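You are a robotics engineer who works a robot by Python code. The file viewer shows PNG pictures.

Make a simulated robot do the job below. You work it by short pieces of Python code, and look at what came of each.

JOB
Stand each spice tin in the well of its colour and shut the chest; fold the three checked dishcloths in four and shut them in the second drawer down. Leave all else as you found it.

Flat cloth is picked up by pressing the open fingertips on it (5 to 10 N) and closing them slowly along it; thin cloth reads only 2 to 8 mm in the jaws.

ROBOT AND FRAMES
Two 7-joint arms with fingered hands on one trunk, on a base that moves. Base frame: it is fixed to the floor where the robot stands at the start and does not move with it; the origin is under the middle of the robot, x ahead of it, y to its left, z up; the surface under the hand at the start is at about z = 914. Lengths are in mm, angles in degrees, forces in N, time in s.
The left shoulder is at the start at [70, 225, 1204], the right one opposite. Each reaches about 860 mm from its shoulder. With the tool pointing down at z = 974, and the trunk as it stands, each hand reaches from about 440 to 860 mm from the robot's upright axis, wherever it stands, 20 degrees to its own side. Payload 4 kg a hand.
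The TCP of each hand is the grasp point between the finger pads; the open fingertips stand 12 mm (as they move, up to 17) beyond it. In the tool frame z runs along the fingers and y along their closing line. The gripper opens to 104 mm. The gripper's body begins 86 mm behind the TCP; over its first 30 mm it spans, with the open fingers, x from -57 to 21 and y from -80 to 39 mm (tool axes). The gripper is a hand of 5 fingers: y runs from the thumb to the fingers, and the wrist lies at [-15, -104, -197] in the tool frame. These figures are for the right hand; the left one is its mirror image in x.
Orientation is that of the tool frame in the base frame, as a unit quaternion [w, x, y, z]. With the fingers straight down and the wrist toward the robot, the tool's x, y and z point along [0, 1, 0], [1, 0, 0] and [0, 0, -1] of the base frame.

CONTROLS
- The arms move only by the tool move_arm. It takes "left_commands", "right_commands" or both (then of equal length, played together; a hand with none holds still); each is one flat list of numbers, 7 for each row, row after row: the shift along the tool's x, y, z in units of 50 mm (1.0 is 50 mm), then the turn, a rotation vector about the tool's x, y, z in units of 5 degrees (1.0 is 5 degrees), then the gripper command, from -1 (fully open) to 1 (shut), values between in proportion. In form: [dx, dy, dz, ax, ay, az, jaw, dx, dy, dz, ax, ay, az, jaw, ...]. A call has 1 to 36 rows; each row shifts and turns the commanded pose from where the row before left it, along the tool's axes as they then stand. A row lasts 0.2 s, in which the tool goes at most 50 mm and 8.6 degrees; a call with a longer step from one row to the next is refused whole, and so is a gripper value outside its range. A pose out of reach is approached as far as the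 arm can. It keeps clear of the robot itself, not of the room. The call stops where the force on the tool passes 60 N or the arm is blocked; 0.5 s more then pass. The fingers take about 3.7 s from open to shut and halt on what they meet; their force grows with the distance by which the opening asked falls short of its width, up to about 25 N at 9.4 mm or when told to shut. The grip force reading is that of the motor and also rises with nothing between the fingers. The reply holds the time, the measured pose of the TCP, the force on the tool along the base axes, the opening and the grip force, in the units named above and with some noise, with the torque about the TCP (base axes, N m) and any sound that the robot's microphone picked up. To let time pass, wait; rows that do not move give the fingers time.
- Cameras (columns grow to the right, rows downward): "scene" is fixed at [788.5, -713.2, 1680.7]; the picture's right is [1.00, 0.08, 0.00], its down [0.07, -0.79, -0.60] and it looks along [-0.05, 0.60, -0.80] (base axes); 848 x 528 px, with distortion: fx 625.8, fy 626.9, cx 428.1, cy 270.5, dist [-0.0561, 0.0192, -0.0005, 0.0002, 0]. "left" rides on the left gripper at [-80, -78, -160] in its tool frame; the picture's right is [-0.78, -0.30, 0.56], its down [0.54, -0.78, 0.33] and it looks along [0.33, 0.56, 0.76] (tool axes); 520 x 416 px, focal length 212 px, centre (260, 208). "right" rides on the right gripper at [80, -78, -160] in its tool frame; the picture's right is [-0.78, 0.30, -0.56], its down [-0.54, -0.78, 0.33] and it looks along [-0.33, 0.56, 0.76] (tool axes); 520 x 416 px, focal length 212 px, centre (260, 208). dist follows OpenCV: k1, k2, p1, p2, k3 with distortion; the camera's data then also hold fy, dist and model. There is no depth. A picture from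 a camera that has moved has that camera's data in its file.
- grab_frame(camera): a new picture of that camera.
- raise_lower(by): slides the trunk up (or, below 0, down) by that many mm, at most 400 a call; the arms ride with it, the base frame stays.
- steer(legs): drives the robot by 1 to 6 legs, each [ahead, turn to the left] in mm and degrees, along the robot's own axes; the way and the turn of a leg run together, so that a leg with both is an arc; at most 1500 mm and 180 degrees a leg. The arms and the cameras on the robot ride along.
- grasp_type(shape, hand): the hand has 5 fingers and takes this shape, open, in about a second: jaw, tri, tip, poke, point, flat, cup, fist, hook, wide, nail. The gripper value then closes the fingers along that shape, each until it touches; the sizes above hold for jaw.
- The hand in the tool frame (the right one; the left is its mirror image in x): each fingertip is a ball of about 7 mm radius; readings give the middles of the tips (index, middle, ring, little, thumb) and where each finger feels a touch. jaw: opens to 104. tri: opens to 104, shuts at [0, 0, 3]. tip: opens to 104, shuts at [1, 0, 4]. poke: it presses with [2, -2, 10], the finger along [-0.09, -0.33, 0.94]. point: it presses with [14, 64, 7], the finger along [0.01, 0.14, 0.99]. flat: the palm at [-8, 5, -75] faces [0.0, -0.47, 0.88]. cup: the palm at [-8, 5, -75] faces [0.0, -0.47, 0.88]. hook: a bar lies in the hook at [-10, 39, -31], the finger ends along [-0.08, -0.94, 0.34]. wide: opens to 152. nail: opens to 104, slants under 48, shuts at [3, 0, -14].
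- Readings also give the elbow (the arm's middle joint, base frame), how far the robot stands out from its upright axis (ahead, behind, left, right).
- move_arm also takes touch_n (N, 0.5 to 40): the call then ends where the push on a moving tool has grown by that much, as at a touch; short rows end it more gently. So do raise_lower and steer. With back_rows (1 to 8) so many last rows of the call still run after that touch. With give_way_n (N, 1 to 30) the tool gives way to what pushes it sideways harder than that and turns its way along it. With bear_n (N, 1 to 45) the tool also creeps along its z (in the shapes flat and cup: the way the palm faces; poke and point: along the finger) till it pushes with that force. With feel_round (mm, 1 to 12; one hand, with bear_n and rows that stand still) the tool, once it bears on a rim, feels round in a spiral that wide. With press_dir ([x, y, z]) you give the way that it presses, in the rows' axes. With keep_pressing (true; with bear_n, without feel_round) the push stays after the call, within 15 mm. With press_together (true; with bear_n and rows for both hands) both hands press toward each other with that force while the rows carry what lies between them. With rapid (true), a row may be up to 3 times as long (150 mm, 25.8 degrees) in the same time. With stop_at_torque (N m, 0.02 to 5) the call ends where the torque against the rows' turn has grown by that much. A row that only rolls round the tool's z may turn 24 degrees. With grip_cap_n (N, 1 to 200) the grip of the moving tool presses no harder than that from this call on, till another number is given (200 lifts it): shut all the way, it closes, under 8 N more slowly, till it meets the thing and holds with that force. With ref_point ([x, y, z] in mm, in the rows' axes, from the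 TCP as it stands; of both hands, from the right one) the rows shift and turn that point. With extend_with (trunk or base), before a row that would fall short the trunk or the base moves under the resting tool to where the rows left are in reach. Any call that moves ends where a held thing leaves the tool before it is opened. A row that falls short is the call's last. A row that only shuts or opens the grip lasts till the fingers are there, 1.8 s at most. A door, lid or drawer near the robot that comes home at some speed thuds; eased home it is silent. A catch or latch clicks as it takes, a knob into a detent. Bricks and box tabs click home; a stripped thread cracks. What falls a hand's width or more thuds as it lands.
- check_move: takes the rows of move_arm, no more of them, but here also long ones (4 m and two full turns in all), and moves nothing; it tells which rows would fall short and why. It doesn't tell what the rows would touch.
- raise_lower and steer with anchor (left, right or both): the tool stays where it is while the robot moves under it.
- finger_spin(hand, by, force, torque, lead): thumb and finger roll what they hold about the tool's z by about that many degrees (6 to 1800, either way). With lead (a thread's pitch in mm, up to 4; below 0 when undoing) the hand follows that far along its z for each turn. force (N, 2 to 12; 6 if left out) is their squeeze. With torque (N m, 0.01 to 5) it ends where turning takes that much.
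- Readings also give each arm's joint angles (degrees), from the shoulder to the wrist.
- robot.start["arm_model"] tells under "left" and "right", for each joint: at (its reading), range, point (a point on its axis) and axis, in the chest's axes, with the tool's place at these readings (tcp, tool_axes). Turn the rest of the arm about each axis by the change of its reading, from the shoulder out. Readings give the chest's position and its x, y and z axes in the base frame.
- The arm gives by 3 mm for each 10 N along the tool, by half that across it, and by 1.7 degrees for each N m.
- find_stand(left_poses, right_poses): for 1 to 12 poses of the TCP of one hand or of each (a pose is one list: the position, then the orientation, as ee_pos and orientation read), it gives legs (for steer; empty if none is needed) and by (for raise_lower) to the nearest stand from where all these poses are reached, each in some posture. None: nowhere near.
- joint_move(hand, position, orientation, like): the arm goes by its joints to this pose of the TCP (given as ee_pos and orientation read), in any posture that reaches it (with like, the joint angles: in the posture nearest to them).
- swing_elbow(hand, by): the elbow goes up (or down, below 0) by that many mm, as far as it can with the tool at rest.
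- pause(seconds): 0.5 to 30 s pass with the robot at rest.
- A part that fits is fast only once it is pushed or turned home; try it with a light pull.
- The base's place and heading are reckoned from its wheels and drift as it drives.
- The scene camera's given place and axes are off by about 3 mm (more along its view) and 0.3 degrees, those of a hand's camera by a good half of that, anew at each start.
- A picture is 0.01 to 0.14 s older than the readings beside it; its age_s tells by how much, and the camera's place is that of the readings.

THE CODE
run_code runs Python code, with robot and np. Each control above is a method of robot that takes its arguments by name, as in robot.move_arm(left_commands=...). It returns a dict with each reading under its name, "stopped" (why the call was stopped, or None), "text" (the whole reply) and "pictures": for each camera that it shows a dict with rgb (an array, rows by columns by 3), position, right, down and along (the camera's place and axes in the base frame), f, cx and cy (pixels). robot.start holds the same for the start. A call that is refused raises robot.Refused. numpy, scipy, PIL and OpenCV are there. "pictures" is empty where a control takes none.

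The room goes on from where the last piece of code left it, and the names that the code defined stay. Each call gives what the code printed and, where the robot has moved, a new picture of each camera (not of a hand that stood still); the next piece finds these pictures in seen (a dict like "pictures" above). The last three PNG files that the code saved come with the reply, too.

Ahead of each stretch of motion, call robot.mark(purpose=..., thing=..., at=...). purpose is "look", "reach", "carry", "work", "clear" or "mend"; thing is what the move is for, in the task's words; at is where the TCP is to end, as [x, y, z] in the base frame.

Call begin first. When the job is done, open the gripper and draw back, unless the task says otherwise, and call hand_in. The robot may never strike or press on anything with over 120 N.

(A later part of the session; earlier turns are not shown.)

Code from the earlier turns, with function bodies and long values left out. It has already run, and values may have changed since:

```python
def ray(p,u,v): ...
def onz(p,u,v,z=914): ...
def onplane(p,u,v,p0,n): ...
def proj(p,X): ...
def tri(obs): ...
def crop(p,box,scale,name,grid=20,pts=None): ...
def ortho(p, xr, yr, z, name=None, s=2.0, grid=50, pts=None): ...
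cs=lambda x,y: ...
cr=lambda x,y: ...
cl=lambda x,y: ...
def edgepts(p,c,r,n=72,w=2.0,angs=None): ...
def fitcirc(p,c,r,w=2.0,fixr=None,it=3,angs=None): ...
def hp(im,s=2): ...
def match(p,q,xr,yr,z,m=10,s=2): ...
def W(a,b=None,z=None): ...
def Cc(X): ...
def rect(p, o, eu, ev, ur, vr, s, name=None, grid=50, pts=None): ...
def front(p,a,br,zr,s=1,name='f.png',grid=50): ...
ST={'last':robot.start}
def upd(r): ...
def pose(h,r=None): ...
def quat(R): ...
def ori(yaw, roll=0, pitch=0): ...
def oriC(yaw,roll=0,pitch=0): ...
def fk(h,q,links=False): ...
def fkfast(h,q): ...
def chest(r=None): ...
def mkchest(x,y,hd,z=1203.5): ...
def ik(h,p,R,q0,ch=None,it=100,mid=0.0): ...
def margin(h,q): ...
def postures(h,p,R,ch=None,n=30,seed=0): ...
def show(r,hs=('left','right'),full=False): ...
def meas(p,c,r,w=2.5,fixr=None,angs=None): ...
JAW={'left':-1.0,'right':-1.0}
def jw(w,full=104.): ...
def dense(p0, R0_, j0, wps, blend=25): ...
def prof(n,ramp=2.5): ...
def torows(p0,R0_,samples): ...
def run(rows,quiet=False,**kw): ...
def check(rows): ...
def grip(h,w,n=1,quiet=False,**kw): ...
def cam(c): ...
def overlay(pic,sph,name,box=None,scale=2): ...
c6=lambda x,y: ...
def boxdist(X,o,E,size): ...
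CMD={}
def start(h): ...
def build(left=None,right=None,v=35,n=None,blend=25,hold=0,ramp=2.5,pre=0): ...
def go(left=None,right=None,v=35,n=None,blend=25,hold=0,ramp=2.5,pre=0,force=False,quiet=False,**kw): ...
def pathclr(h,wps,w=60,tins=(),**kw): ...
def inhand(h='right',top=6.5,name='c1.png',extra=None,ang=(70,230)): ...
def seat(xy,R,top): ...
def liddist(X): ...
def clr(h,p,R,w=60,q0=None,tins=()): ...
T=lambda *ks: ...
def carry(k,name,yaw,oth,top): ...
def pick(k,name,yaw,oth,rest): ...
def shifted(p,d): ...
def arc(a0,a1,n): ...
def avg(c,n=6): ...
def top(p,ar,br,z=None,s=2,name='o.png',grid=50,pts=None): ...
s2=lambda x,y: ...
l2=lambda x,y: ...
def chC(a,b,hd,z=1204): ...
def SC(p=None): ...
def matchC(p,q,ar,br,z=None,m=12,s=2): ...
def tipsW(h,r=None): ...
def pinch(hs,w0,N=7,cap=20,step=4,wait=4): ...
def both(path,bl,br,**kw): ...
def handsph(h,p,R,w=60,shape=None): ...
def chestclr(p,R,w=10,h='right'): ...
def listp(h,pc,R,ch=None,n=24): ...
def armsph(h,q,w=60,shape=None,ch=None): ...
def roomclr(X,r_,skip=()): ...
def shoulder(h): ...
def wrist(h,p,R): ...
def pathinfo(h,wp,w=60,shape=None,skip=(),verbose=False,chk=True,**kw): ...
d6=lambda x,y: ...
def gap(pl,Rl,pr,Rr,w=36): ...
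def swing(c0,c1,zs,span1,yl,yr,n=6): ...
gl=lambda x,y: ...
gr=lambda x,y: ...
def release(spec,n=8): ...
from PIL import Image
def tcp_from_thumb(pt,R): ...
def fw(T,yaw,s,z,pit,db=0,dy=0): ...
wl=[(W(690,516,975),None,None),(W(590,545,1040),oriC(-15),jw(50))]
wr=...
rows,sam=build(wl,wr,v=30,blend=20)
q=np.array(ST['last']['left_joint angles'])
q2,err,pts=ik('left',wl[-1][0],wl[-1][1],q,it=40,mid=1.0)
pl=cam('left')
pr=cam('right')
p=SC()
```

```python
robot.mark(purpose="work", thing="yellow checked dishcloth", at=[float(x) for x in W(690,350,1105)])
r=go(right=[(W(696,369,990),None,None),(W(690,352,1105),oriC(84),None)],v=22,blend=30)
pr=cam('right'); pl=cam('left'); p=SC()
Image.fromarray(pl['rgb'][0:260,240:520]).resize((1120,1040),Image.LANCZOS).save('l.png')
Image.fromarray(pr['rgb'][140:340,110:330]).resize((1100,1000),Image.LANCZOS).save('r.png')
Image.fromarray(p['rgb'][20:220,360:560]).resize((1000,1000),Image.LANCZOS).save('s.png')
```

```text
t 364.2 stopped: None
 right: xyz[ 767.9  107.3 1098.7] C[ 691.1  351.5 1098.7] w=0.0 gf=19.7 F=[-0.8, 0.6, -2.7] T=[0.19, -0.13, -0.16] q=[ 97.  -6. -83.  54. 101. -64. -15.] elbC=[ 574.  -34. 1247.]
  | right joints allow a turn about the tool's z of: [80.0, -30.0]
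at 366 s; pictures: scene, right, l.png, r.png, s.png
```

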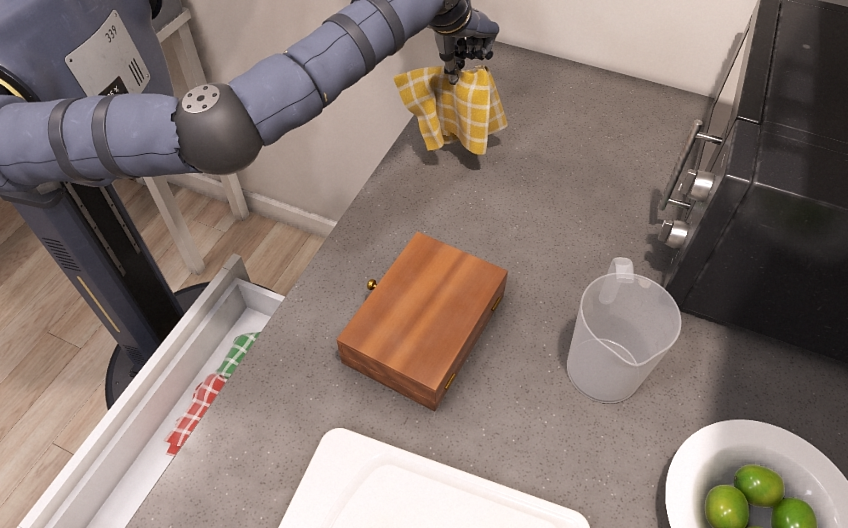

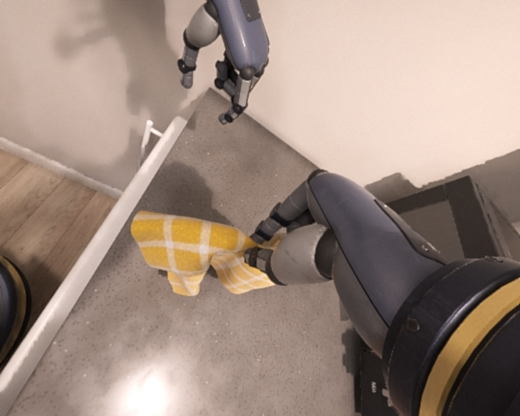

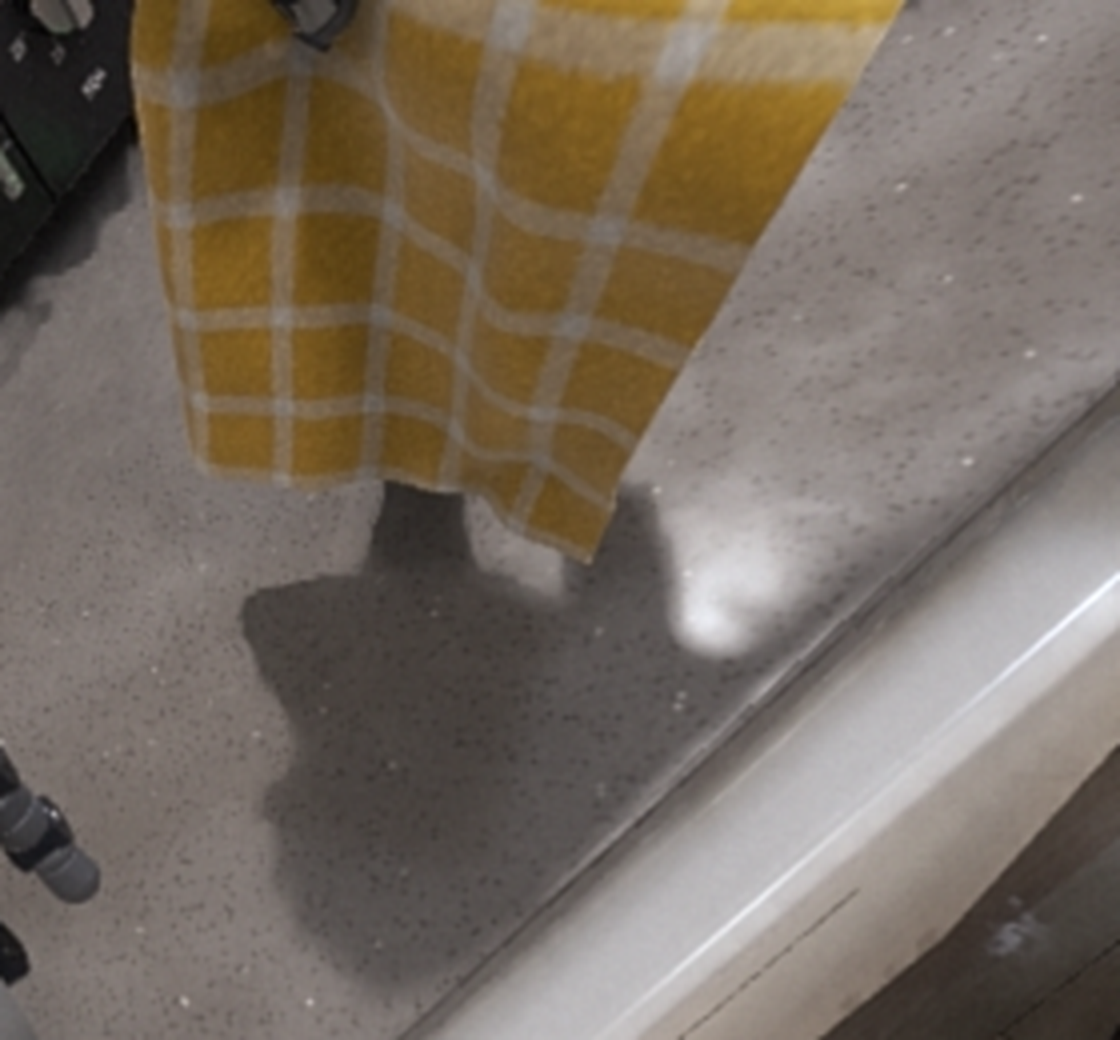

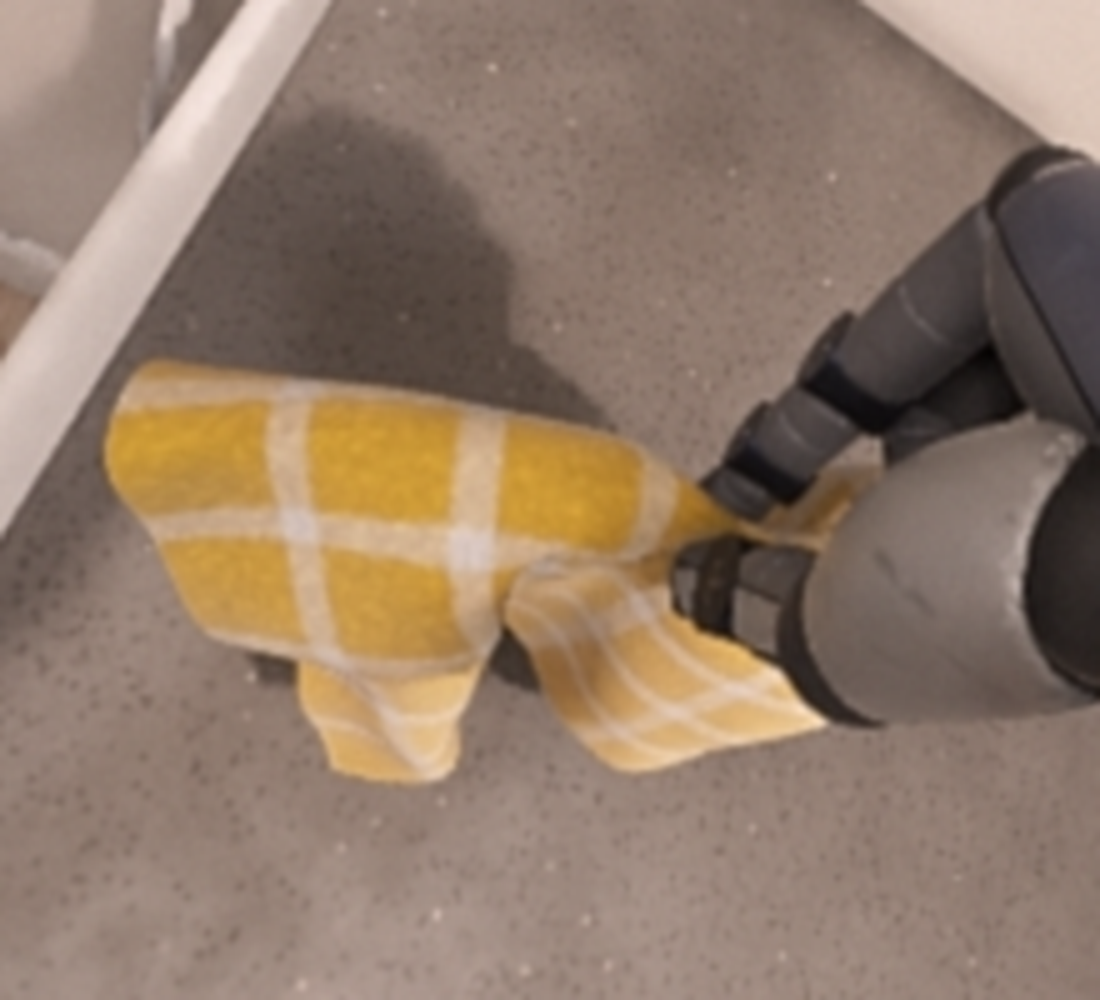

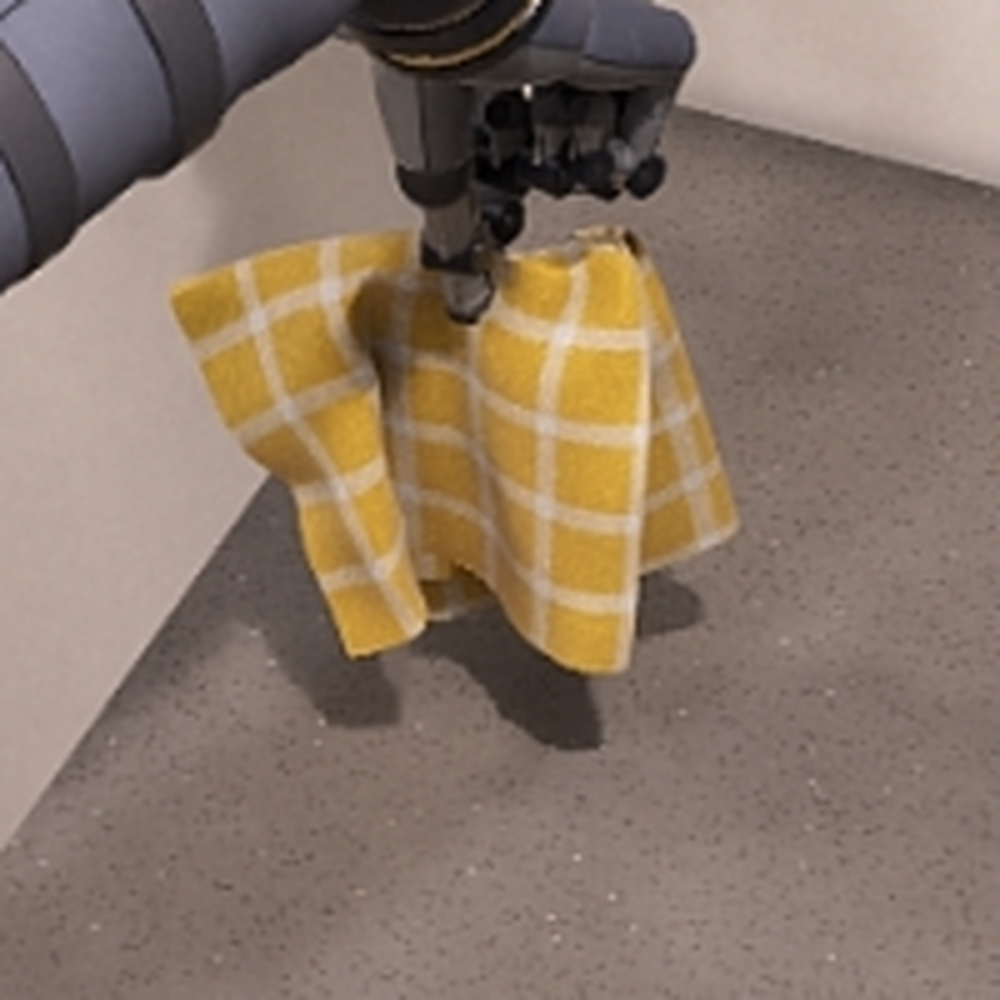

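```python
S=lambda x,y:(360+x/5,20+y/5)
Lc=lambda x,y:(240+x/4,y/4)
Rc=lambda x,y:(110+x/5,140+y/5)
P0=Cc(pose('right')[0])
def T(name,*obs):
    X,e=tri(list(obs)); print(name,(Cc(X)-P0).round(),e)
T('left far',(pl,*Lc(197,466)),(p,*S(738,535)))
T('right near',(pr,*Rc(333,770)),(p,*S(350,657)))
T('right near2',(pr,*Rc(440,778)),(p,*S(425,635)))
T('top near',(pr,*Rc(105,450)),(p,*S(168,288)))
for nm,pic,uv,z in (('left near',pl,Lc(592,562),945),('left near',pl,Lc(592,562),955),('right far',p,S(628,672),965),('right mid',pr,Rc(625,772),965)):
    print(nm,z,(Cc(onz(pic,*uv,z))-P0).round())
```

```text
left far [  78.   63. -129.] [1.9, 1.9]
right near [ -20.  -44. -131.] [0.9, 0.9]
right near2 [   3.  -39. -118.] [2.2, 2.2]
top near [-95. -19. -24.] [1.3, 1.3]
left near 945 [ -62.   20. -154.]
left near 955 [ -67.   24. -144.]
right far 965 [  67.  -10. -134.]
right mid 965 [  58.  -23. -134.]
at 366 s; pictures: none, as the robot has not moved
```

```python
Rc_=oriC(90,0,15)
wp=[(W(600,195,1102),oriC(90,0,6),None),(W(486,55,1098),Rc_,None),(W(478,15,915),Rc_,None),(W(468,-120,848),Rc_,None),(W(452,-330,822),Rc_,None),(W(448,-386,806),Rc_,None)]
print(pathinfo('right',wp,w=0,shape='tip',v=34,blend=45))
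wp2=wp+[(W(448,-390,765),None,None),(W(456,-310,742),None,None),(W(470,-225,700),None,None),(W(472,-185,668),None,None)]
print(pathinfo('right',wp2,w=0,shape='tip',v=45,blend=20,verbose=True,chk=True))
```

```text
(31, 251, 579, {'counter': 52, 'cab': 82, 'fridge': 129, 'handles': 82, 'front2': 93, 'bar2': 192, 'sideL': 199, 'sideR': 96, 'inner': 107, 'chest': 177}, True)
[ 683.  340. 1105.] 0 [ 97.  -3. -82.  60. 100. -65. -13.] [ 579.  -50. 1247.] {'counter': 179, 'cab': 194, 'fridge': 235, 'handles': 368, 'front2': 415, 'bar2': 476, 'sideL': 454, 'sideR': 531, 'inner': 451, 'chest': 231}
[ 667.  312. 1104.] 0 [ 97.   3. -81.  69.  98. -66.  -9.] [ 587.  -80. 1245.] {'counter': 178, 'cab': 193, 'fridge': 232, 'handles': 366, 'front2': 415, 'bar2': 476, 'sideL': 438, 'sideR': 531, 'inner': 451, 'chest': 212}
[ 645.  273. 1103.] 0 [ 96.  10. -80.  80.  97. -68.  -5.] [ 592. -119. 1243.] {'counter': 177, 'cab': 192, 'fridge': 230, 'handles': 364, 'front2': 415, 'bar2': 476, 'sideL': 419, 'sideR': 531, 'inner': 450, 'chest': 191}
[ 623.  235. 1103.] 0 [ 96.  16. -79.  90.  97. -70.  -3.] [ 592. -155. 1241.] {'counter': 176, 'cab': 191, 'fridge': 229, 'handles': 362, 'front2': 415, 'bar2': 476, 'sideL': 404, 'sideR': 529, 'inner': 450, 'chest': 179}
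[ 600.  196. 1102.] 0 [ 96.  22. -78.  99.  98. -72.  -1.] [ 589. -189. 1239.] {'counter': 175, 'cab': 190, 'fridge': 228, 'handles': 361, 'front2': 415, 'bar2': 476, 'sideL': 392, 'sideR': 525, 'inner': 449, 'chest': 178}
[ 573.  161. 1101.] 0 [ 96.  27. -78. 108.  99. -74.   3.] [ 584. -217. 1241.] {'counter': 174, 'cab': 192, 'fridge': 227, 'handles': 352, 'front2': 404, 'bar2': 476, 'sideL': 385, 'sideR': 521, 'inner': 431, 'chest': 191}
[ 545.  127. 1100.] 0 [ 97.  31. -77. 116. 100. -76.   7.] [ 576. -243. 1244.] {'counter': 176, 'cab': 198, 'fridge': 226, 'handles': 332, 'front2': 387, 'bar2': 476, 'sideL': 379, 'sideR': 515, 'inner': 413, 'chest': 210}
[ 516.   92. 1099.] 0 [ 98.  36. -76. 124. 101. -78.  10.] [ 567. -268. 1247.] {'counter': 183, 'cab': 207, 'fridge': 228, 'handles': 317, 'front2': 374, 'bar2': 476, 'sideL': 376, 'sideR': 510, 'inner': 400, 'chest': 226}
[ 490.   60. 1095.] 0 [ 99.  40. -75. 131. 103. -79.  13.] [ 556. -291. 1248.] {'counter': 189, 'cab': 216, 'fridge': 235, 'handles': 304, 'front2': 360, 'bar2': 463, 'sideL': 372, 'sideR': 505, 'inner': 388, 'chest': 240}
[ 484.   46. 1058.] 0 [ 94.  43. -78. 135.  98. -77.  13.] [ 550. -306. 1228.] {'counter': 161, 'cab': 189, 'fridge': 207, 'handles': 269, 'front2': 324, 'bar2': 424, 'sideL': 336, 'sideR': 481, 'inner': 351, 'chest': 222}
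[ 482.   37. 1015.] 0 [ 89.  46. -82. 138.  90. -74.  13.] [ 543. -319. 1202.] {'counter': 129, 'cab': 159, 'fridge': 175, 'handles': 229, 'front2': 283, 'bar2': 383, 'sideL': 294, 'sideR': 454, 'inner': 309, 'chest': 203}
[480.  27. 971.] 0 [ 83.  49. -86. 139.  82. -71.  11.] [ 534. -331. 1177.] {'counter': 104, 'cab': 132, 'fridge': 149, 'handles': 192, 'front2': 243, 'bar2': 343, 'sideL': 252, 'sideR': 426, 'inner': 268, 'chest': 192}
[479.  17. 928.] 0 [ 77.  51. -90. 139.  73. -68.  10.] [ 522. -342. 1153.] {'counter': 71, 'cab': 101, 'fridge': 125, 'handles': 159, 'front2': 204, 'bar2': 304, 'sideL': 213, 'sideR': 400, 'inner': 227, 'chest': 184}
[476. -13. 901.] 0 [ 72.  58. -92. 140.  69. -65.   4.] [ 493. -372. 1144.] {'counter': 58, 'cab': 89, 'fridge': 130, 'handles': 130, 'front2': 180, 'bar2': 273, 'sideL': 198, 'sideR': 386, 'inner': 202, 'chest': 182}
[473. -53. 881.] 0 [ 68.  67. -93. 141.  68. -60.  -4.] [ 452. -407. 1148.] {'counter': 55, 'cab': 84, 'fridge': 156, 'handles': 111, 'front2': 163, 'bar2': 248, 'sideL': 201, 'sideR': 386, 'inner': 183, 'chest': 181}
[470. -93. 862.] 0 [ 64.  75. -94. 141.  68. -56. -13.] [ 411. -434. 1157.] {'counter': 52, 'cab': 83, 'fridge': 189, 'handles': 95, 'front2': 146, 'bar2': 230, 'sideL': 211, 'sideR': 361, 'inner': 165, 'chest': 181}
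[ 467. -134.  846.] 0 [ 60.  83. -95. 139.  70. -51. -23.] [ 371. -452. 1174.] {'counter': 52, 'cab': 81, 'fridge': 227, 'handles': 85, 'front2': 133, 'bar2': 216, 'sideL': 227, 'sideR': 317, 'inner': 150, 'chest': 185}
[ 464. -178.  841.] 0 [ 58.  91. -94. 137.  76. -47. -36.] [ 332. -465. 1196.] {'counter': 55, 'cab': 84, 'fridge': 269, 'handles': 84, 'front2': 127, 'bar2': 210, 'sideL': 257, 'sideR': 275, 'inner': 144, 'chest': 198}
[ 460. -222.  835.] 0 [ 55.  98. -94. 133.  84. -43. -50.] [ 301. -469. 1217.] {'counter': 59, 'cab': 86, 'fridge': 312, 'handles': 83, 'front2': 121, 'bar2': 203, 'sideL': 291, 'sideR': 234, 'inner': 138, 'chest': 219}
[ 457. -266.  830.] 0 [ 53. 103. -94. 129.  93. -41. -64.] [ 279. -470. 1236.] {'counter': 62, 'cab': 89, 'fridge': 355, 'handles': 83, 'front2': 115, 'bar2': 197, 'sideL': 327, 'sideR': 194, 'inner': 131, 'chest': 246}
[ 454. -310.  825.] 0 [ 52. 106. -95. 123. 102. -41. -78.] [ 263. -469. 1248.] {'counter': 65, 'cab': 92, 'fridge': 398, 'handles': 83, 'front2': 109, 'bar2': 192, 'sideL': 365, 'sideR': 156, 'inner': 125, 'chest': 278}
[ 450. -353.  815.] 0 [ 52. 108. -97. 116. 111. -41. -91.] [ 256. -468. 1253.] {'counter': 69, 'cab': 96, 'fridge': 441, 'handles': 94, 'front2': 100, 'bar2': 194, 'sideL': 403, 'sideR': 121, 'inner': 115, 'chest': 311}
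[ 448. -386.  795.] 0 [  52.  106. -101.  109.  117.  -41. -101.] [ 262. -469. 1247.] {'counter': 73, 'cab': 98, 'fridge': 465, 'handles': 106, 'front2': 87, 'bar2': 193, 'sideL': 428, 'sideR': 86, 'inner': 98, 'chest': 340}
[ 449. -377.  762.] 0 [  50.  101. -104.  107.  117.  -35. -101.] [ 285. -470. 1229.] {'counter': 76, 'cab': 97, 'fridge': 463, 'handles': 91, 'front2': 77, 'bar2': 171, 'sideL': 412, 'sideR': 65, 'inner': 77, 'chest': 338}
[ 454. -334.  749.] 0 [  46.   97. -101.  111.  108.  -31.  -89.] [ 304. -469. 1216.] {'counter': 72, 'cab': 92, 'fridge': 421, 'handles': 66, 'front2': 79, 'bar2': 153, 'sideL': 368, 'sideR': 94, 'inner': 75, 'chest': 307}
[ 459. -293.  734.] 0 [ 43.  92. -99. 113.  96. -28. -74.] [ 326. -466. 1196.] {'counter': 67, 'cab': 87, 'fridge': 379, 'handles': 57, 'front2': 82, 'bar2': 145, 'sideL': 325, 'sideR': 125, 'inner': 75, 'chest': 281}
[ 465. -254.  714.] 0 [ 41.  85. -97. 114.  83. -27. -59.] [ 350. -458. 1167.] {'counter': 60, 'cab': 81, 'fridge': 339, 'handles': 53, 'front2': 87, 'bar2': 146, 'sideL': 283, 'sideR': 155, 'inner': 77, 'chest': 262}
[ 470. -216.  692.] 0 [ 39.  78. -96. 113.  72. -28. -46.] [ 372. -446. 1136.] {'counter': 54, 'cab': 76, 'fridge': 301, 'handles': 51, 'front2': 88, 'bar2': 147, 'sideL': 244, 'sideR': 183, 'inner': 80, 'chest': 248}
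[ 472. -193.  675.] 0 [ 36.  74. -94. 111.  66. -28. -40.] [ 383. -436. 1113.] {'counter': 52, 'cab': 74, 'fridge': 279, 'handles': 52, 'front2': 87, 'bar2': 146, 'sideL': 221, 'sideR': 200, 'inner': 81, 'chest': 238}
[ 472. -185.  668.] 0 [ 34.  72. -92. 110.  64. -29. -38.] [ 385. -432. 1103.] {'counter': 52, 'cab': 74, 'fridge': 270, 'handles': 51, 'front2': 87, 'bar2': 145, 'sideL': 213, 'sideR': 207, 'inner': 79, 'chest': 235}
(30, 250, 576, {'counter': 52, 'cab': 74, 'fridge': 125, 'handles': 51, 'front2': 77, 'bar2': 145, 'sideL': 198, 'sideR': 65, 'inner': 75, 'chest': 178}, True)
at 366 s; pictures: scene
```

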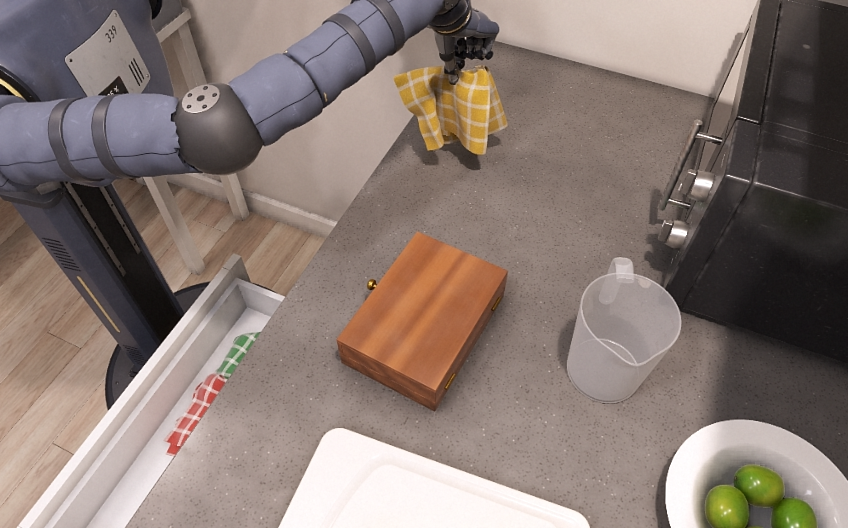

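```python
wp=[(W(600,195,1102),oriC(90,0,6),None),(W(487,62,1098),Rc_,None),(W(480,25,908),Rc_,None),(W(470,-120,842),Rc_,None),(W(454,-330,818),Rc_,None),(W(449,-384,802),Rc_,None)]
print(pathinfo('right',wp,w=0,shape='tip',v=34,blend=45))
robot.mark(purpose="carry", thing="yellow checked dishcloth", at=[float(x) for x in W(472,-190,668)])
r=go(right=wp,v=34,blend=45)
pr=cam('right'); p=SC()
Image.fromarray(pr['rgb'][60:400,60:400]).resize((1020,1020),Image.LANCZOS).save('r.png')
top(pr,(330,720),(-470,120),633,1.7,'t2.png',grid=50)
Image.fromarray(p['rgb'][340:528,0:260]).resize((1040,752),Image.LANCZOS).save('s.png')
```

```text
(31, 256, 578, {'counter': 49, 'cab': 78, 'fridge': 117, 'handles': 78, 'front2': 91, 'bar2': 191, 'sideL': 190, 'sideR': 93, 'inner': 104, 'chest': 178}, True)
t 373.1 stopped: None
 right: xyz[ 299.1 -511.5  799.6] C[ 449.3 -386.3  799.6] w=0.0 gf=20.5 F=[-0.1, 2.0, -0.9] T=[-0.17, 0.11, -0.08] q=[  77.  110. -118.  110.  108.  -50.  -95.] elbC=[ 227. -470. 1215.]
  | right joints allow a turn about the tool's z of: [40.0, -160.0]
at 373 s; pictures: scene, right, r.png, t2.png, s.png
```

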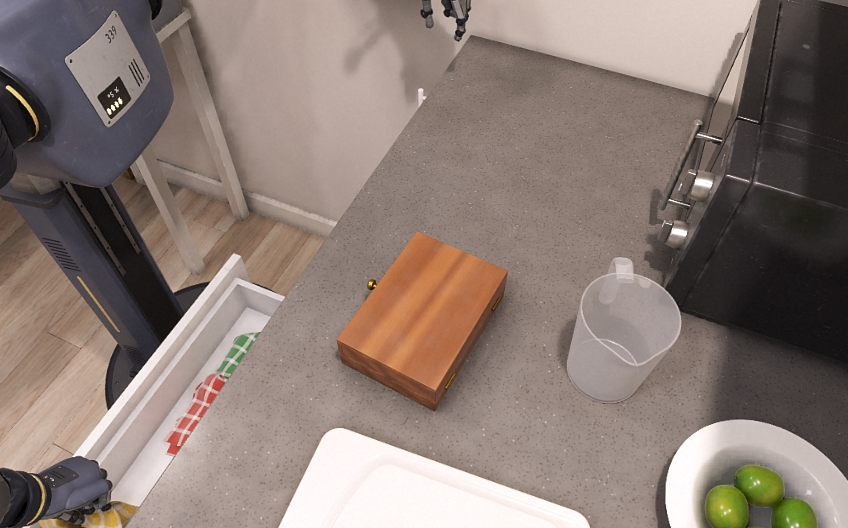

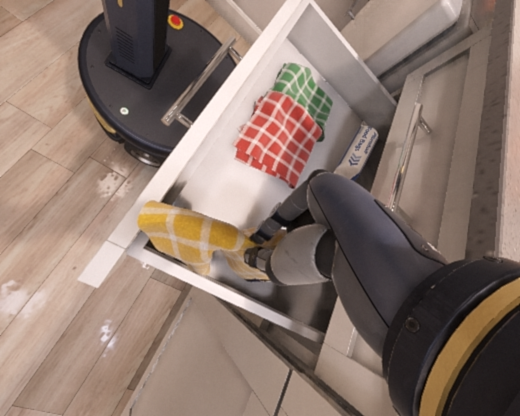

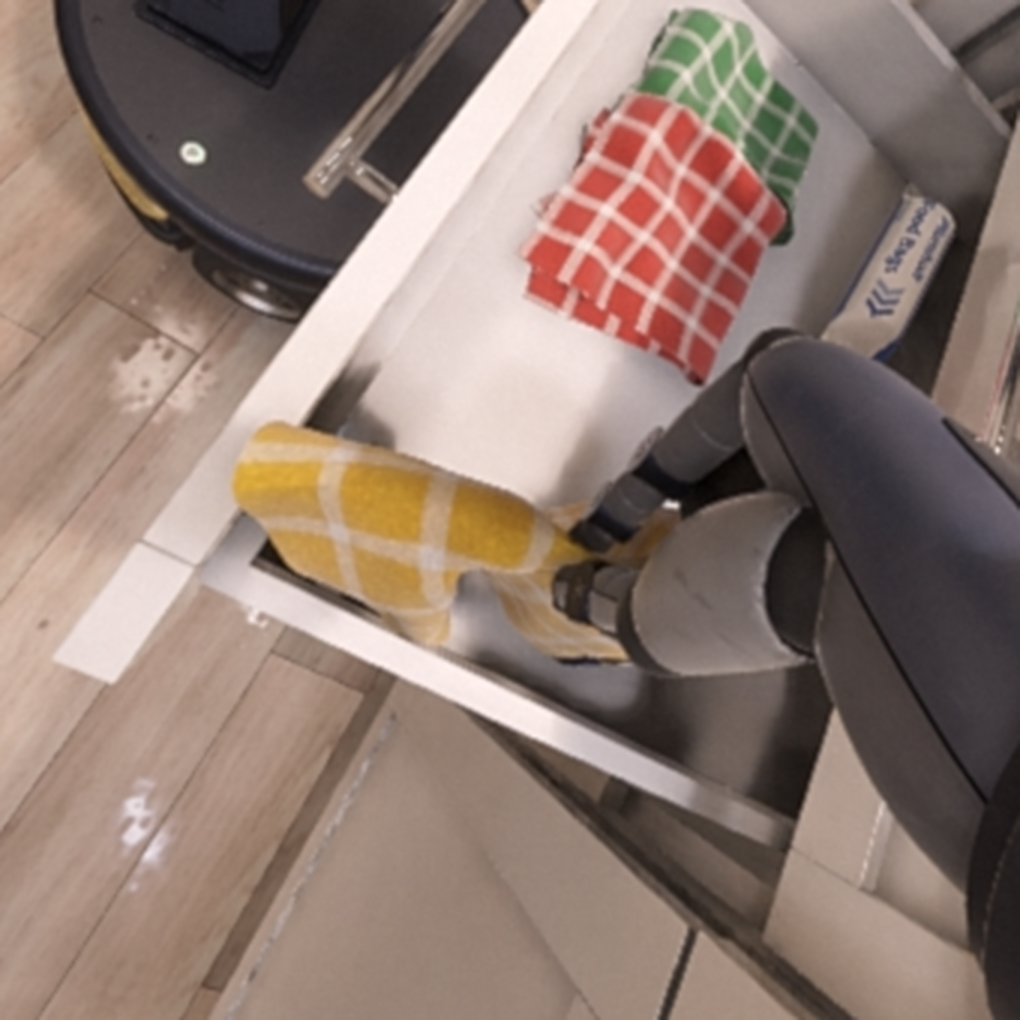

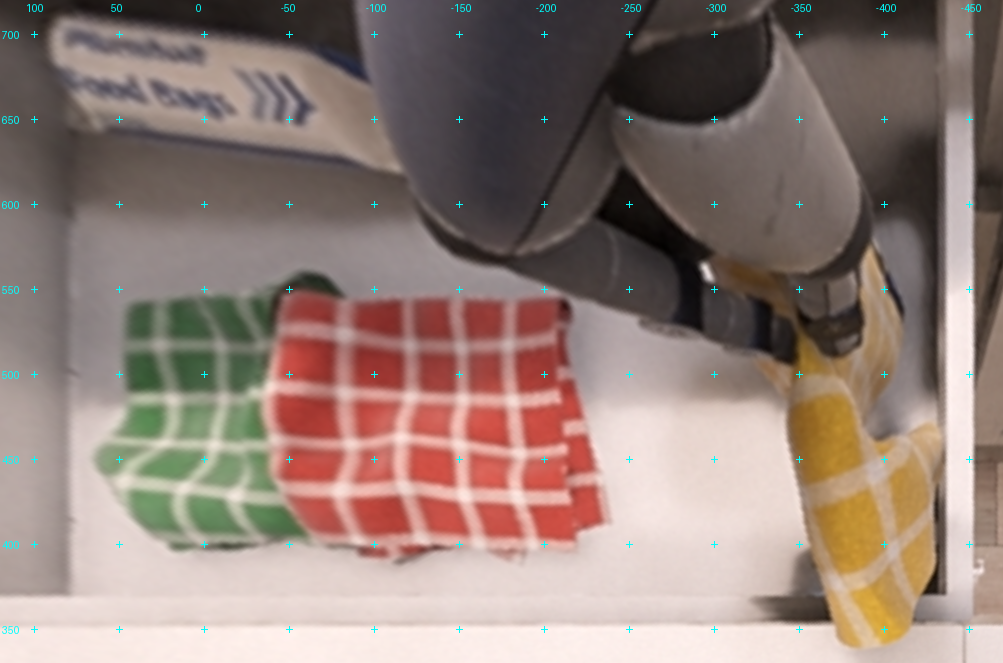

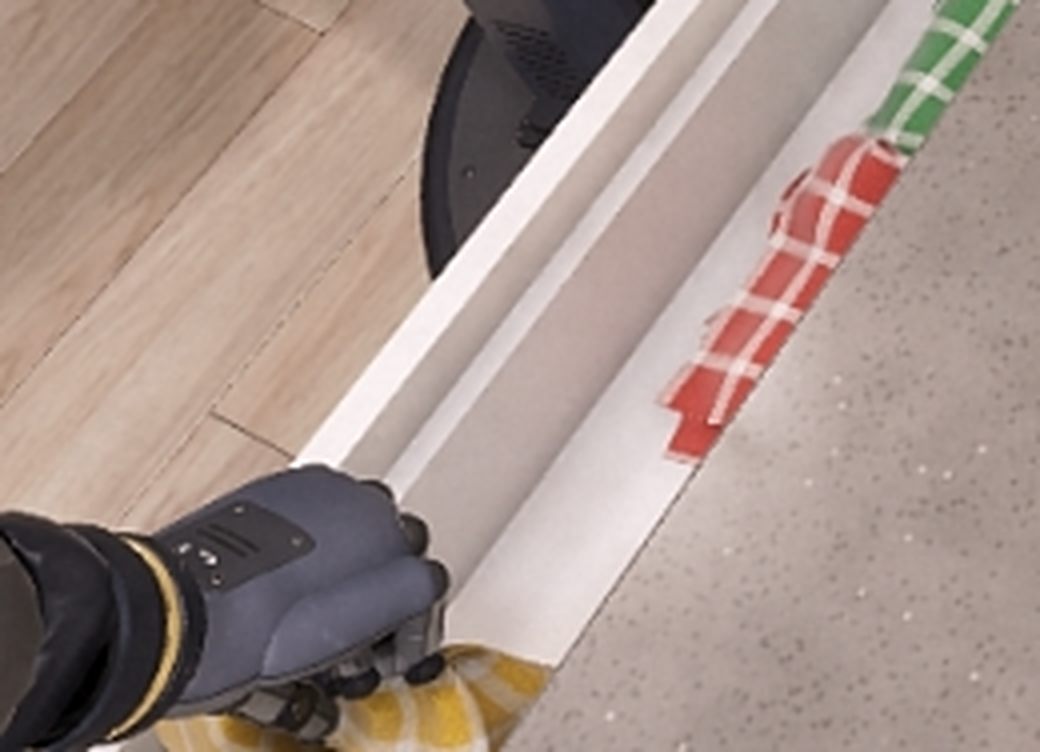

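```python
wp=[(W(453,-386,768),None,None),(W(460,-310,746),None,None),(W(470,-240,708),None,None),(W(474,-208,682),None,None)]
r=go(right=wp,v=15,blend=15)
pr=cam('right'); p=SC()
Image.fromarray(pr['rgb'][110:416,40:380]).resize((1190,1071),Image.BICUBIC).save('r.png')
top(pr,(330,620),(-430,70),638,2.2,'t2.png',grid=50)
Image.fromarray(p['rgb'][380:528,60:260]).resize((1000,740),Image.LANCZOS).save('s.png')
```

```text
t 377.3 stopped: None
 right: xyz[ 379.1 -351.   680.8] C[ 472.7 -208.5  680.8] w=0.0 gf=20.3 F=[0.3, -0.4, -1.8] T=[0.25, 0.06, -0.01] q=[  63.   74. -124.  111.   69.  -21.  -38.] elbC=[ 409. -432. 1143.]
  | right joints allow a turn about the tool's z of: [0.0, -200.0]
at 378 s; pictures: scene, right, r.png, t2.png, s.png
```

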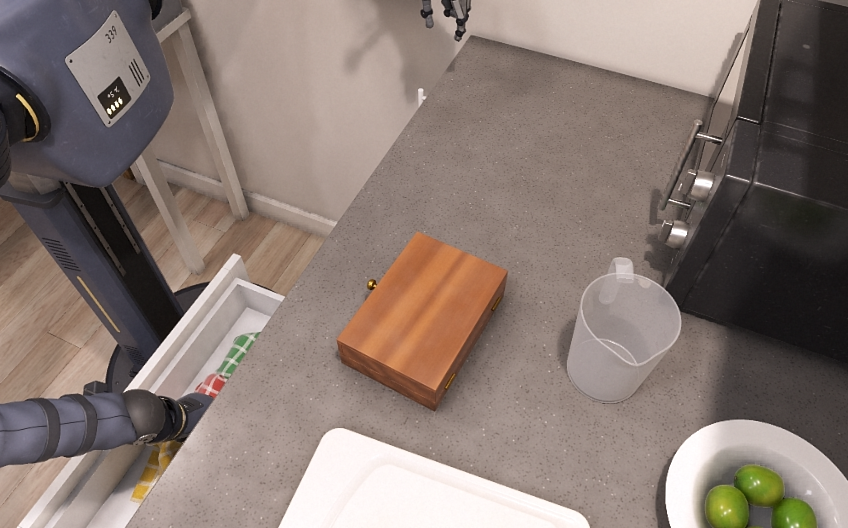

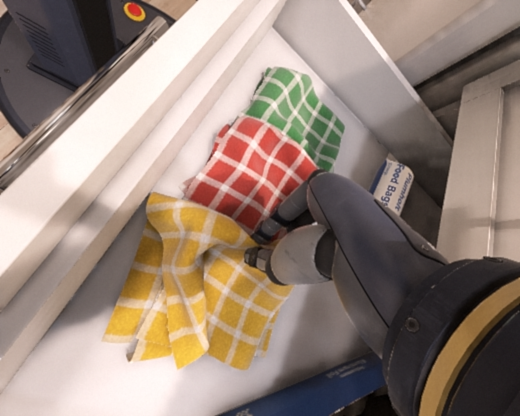

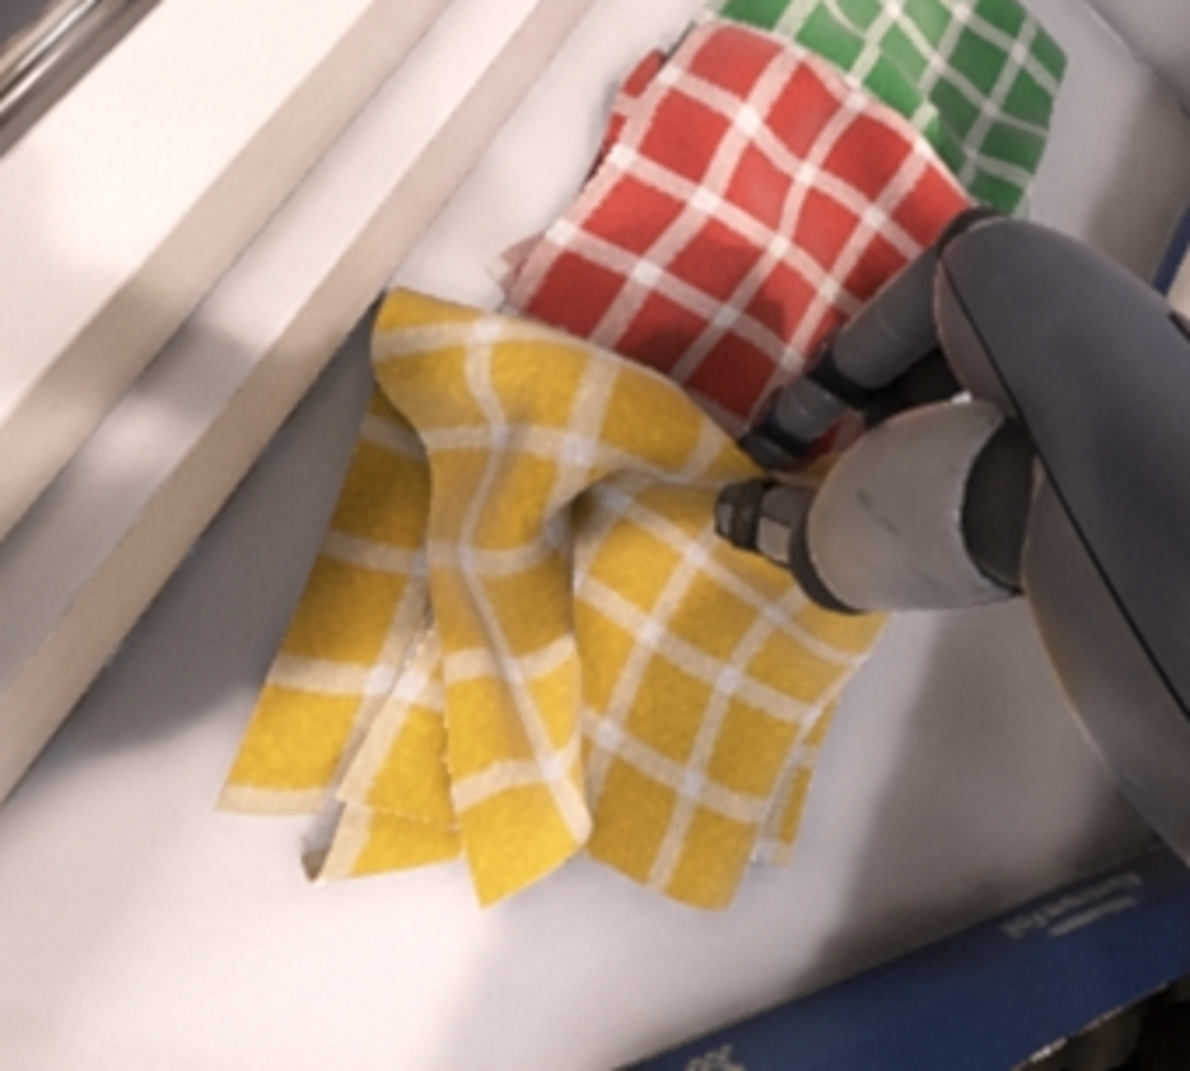

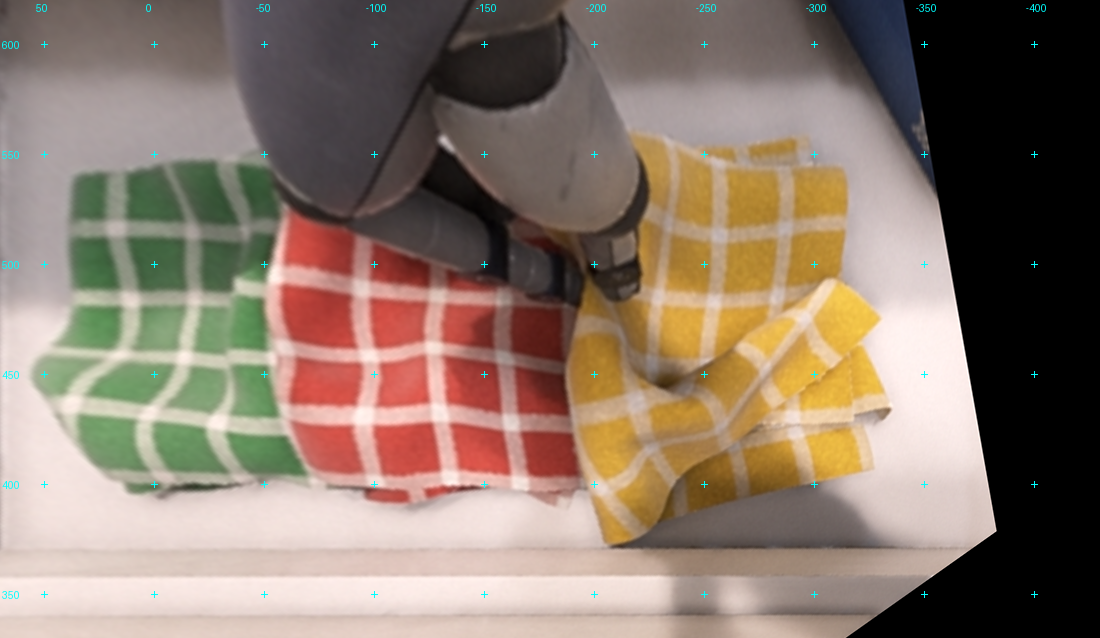

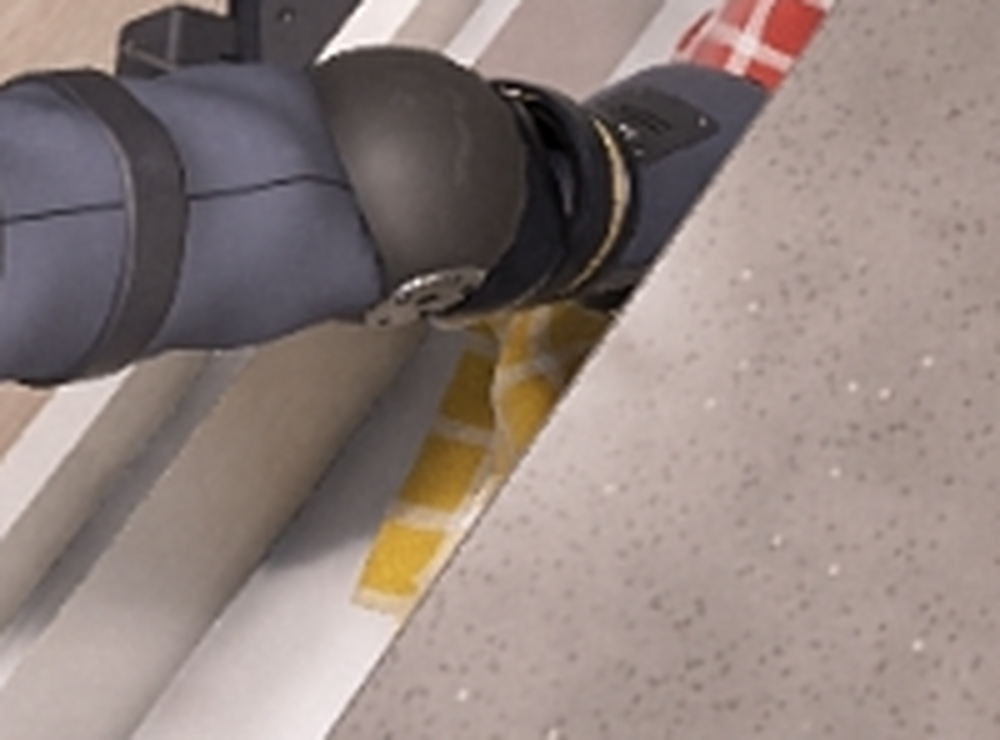

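```python
r=go(right=[(W(478,-198,664),None,None)],v=12,quiet=True)
robot.mark(purpose="clear", thing="yellow checked dishcloth", at=[float(x) for x in W(470,-200,735)])
r=grip('right',24,quiet=True)
print(r['stopped'],r['right_grip_width'])
r=go(right=[(W(478,-188,690),None,jw(26)),(W(470,-215,745),oriC(80,0,12),jw(30))],v=22,blend=15)
pr=cam('right'); p=SC()
Image.fromarray(pr['rgb'][110:416,40:380]).resize((1190,1071),Image.BICUBIC).save('r.png')
top(pr,(330,620),(-430,70),640,2.2,'t2.png',grid=50)
Image.fromarray(p['rgb'][380:528,60:260]).resize((1000,740),Image.LANCZOS).save('s.png')
prA=pr
```

```text
None 26.8
t 381.4 stopped: None
 right: xyz[ 374.2 -356.5  745.4] C[ 469.9 -215.2  745.4] w=30.5 gf=0.0 F=[-1.1, 1.5, -2.2] T=[0.0, -0.21, -0.16] q=[  66.   87. -120.  121.   73.  -25.  -37.] elbC=[ 351. -460. 1179.]
  | right joints allow a turn about the tool's z of: [0.0, -210.0]
at 381 s; pictures: scene, right, r.png, t2.png, s.png
```

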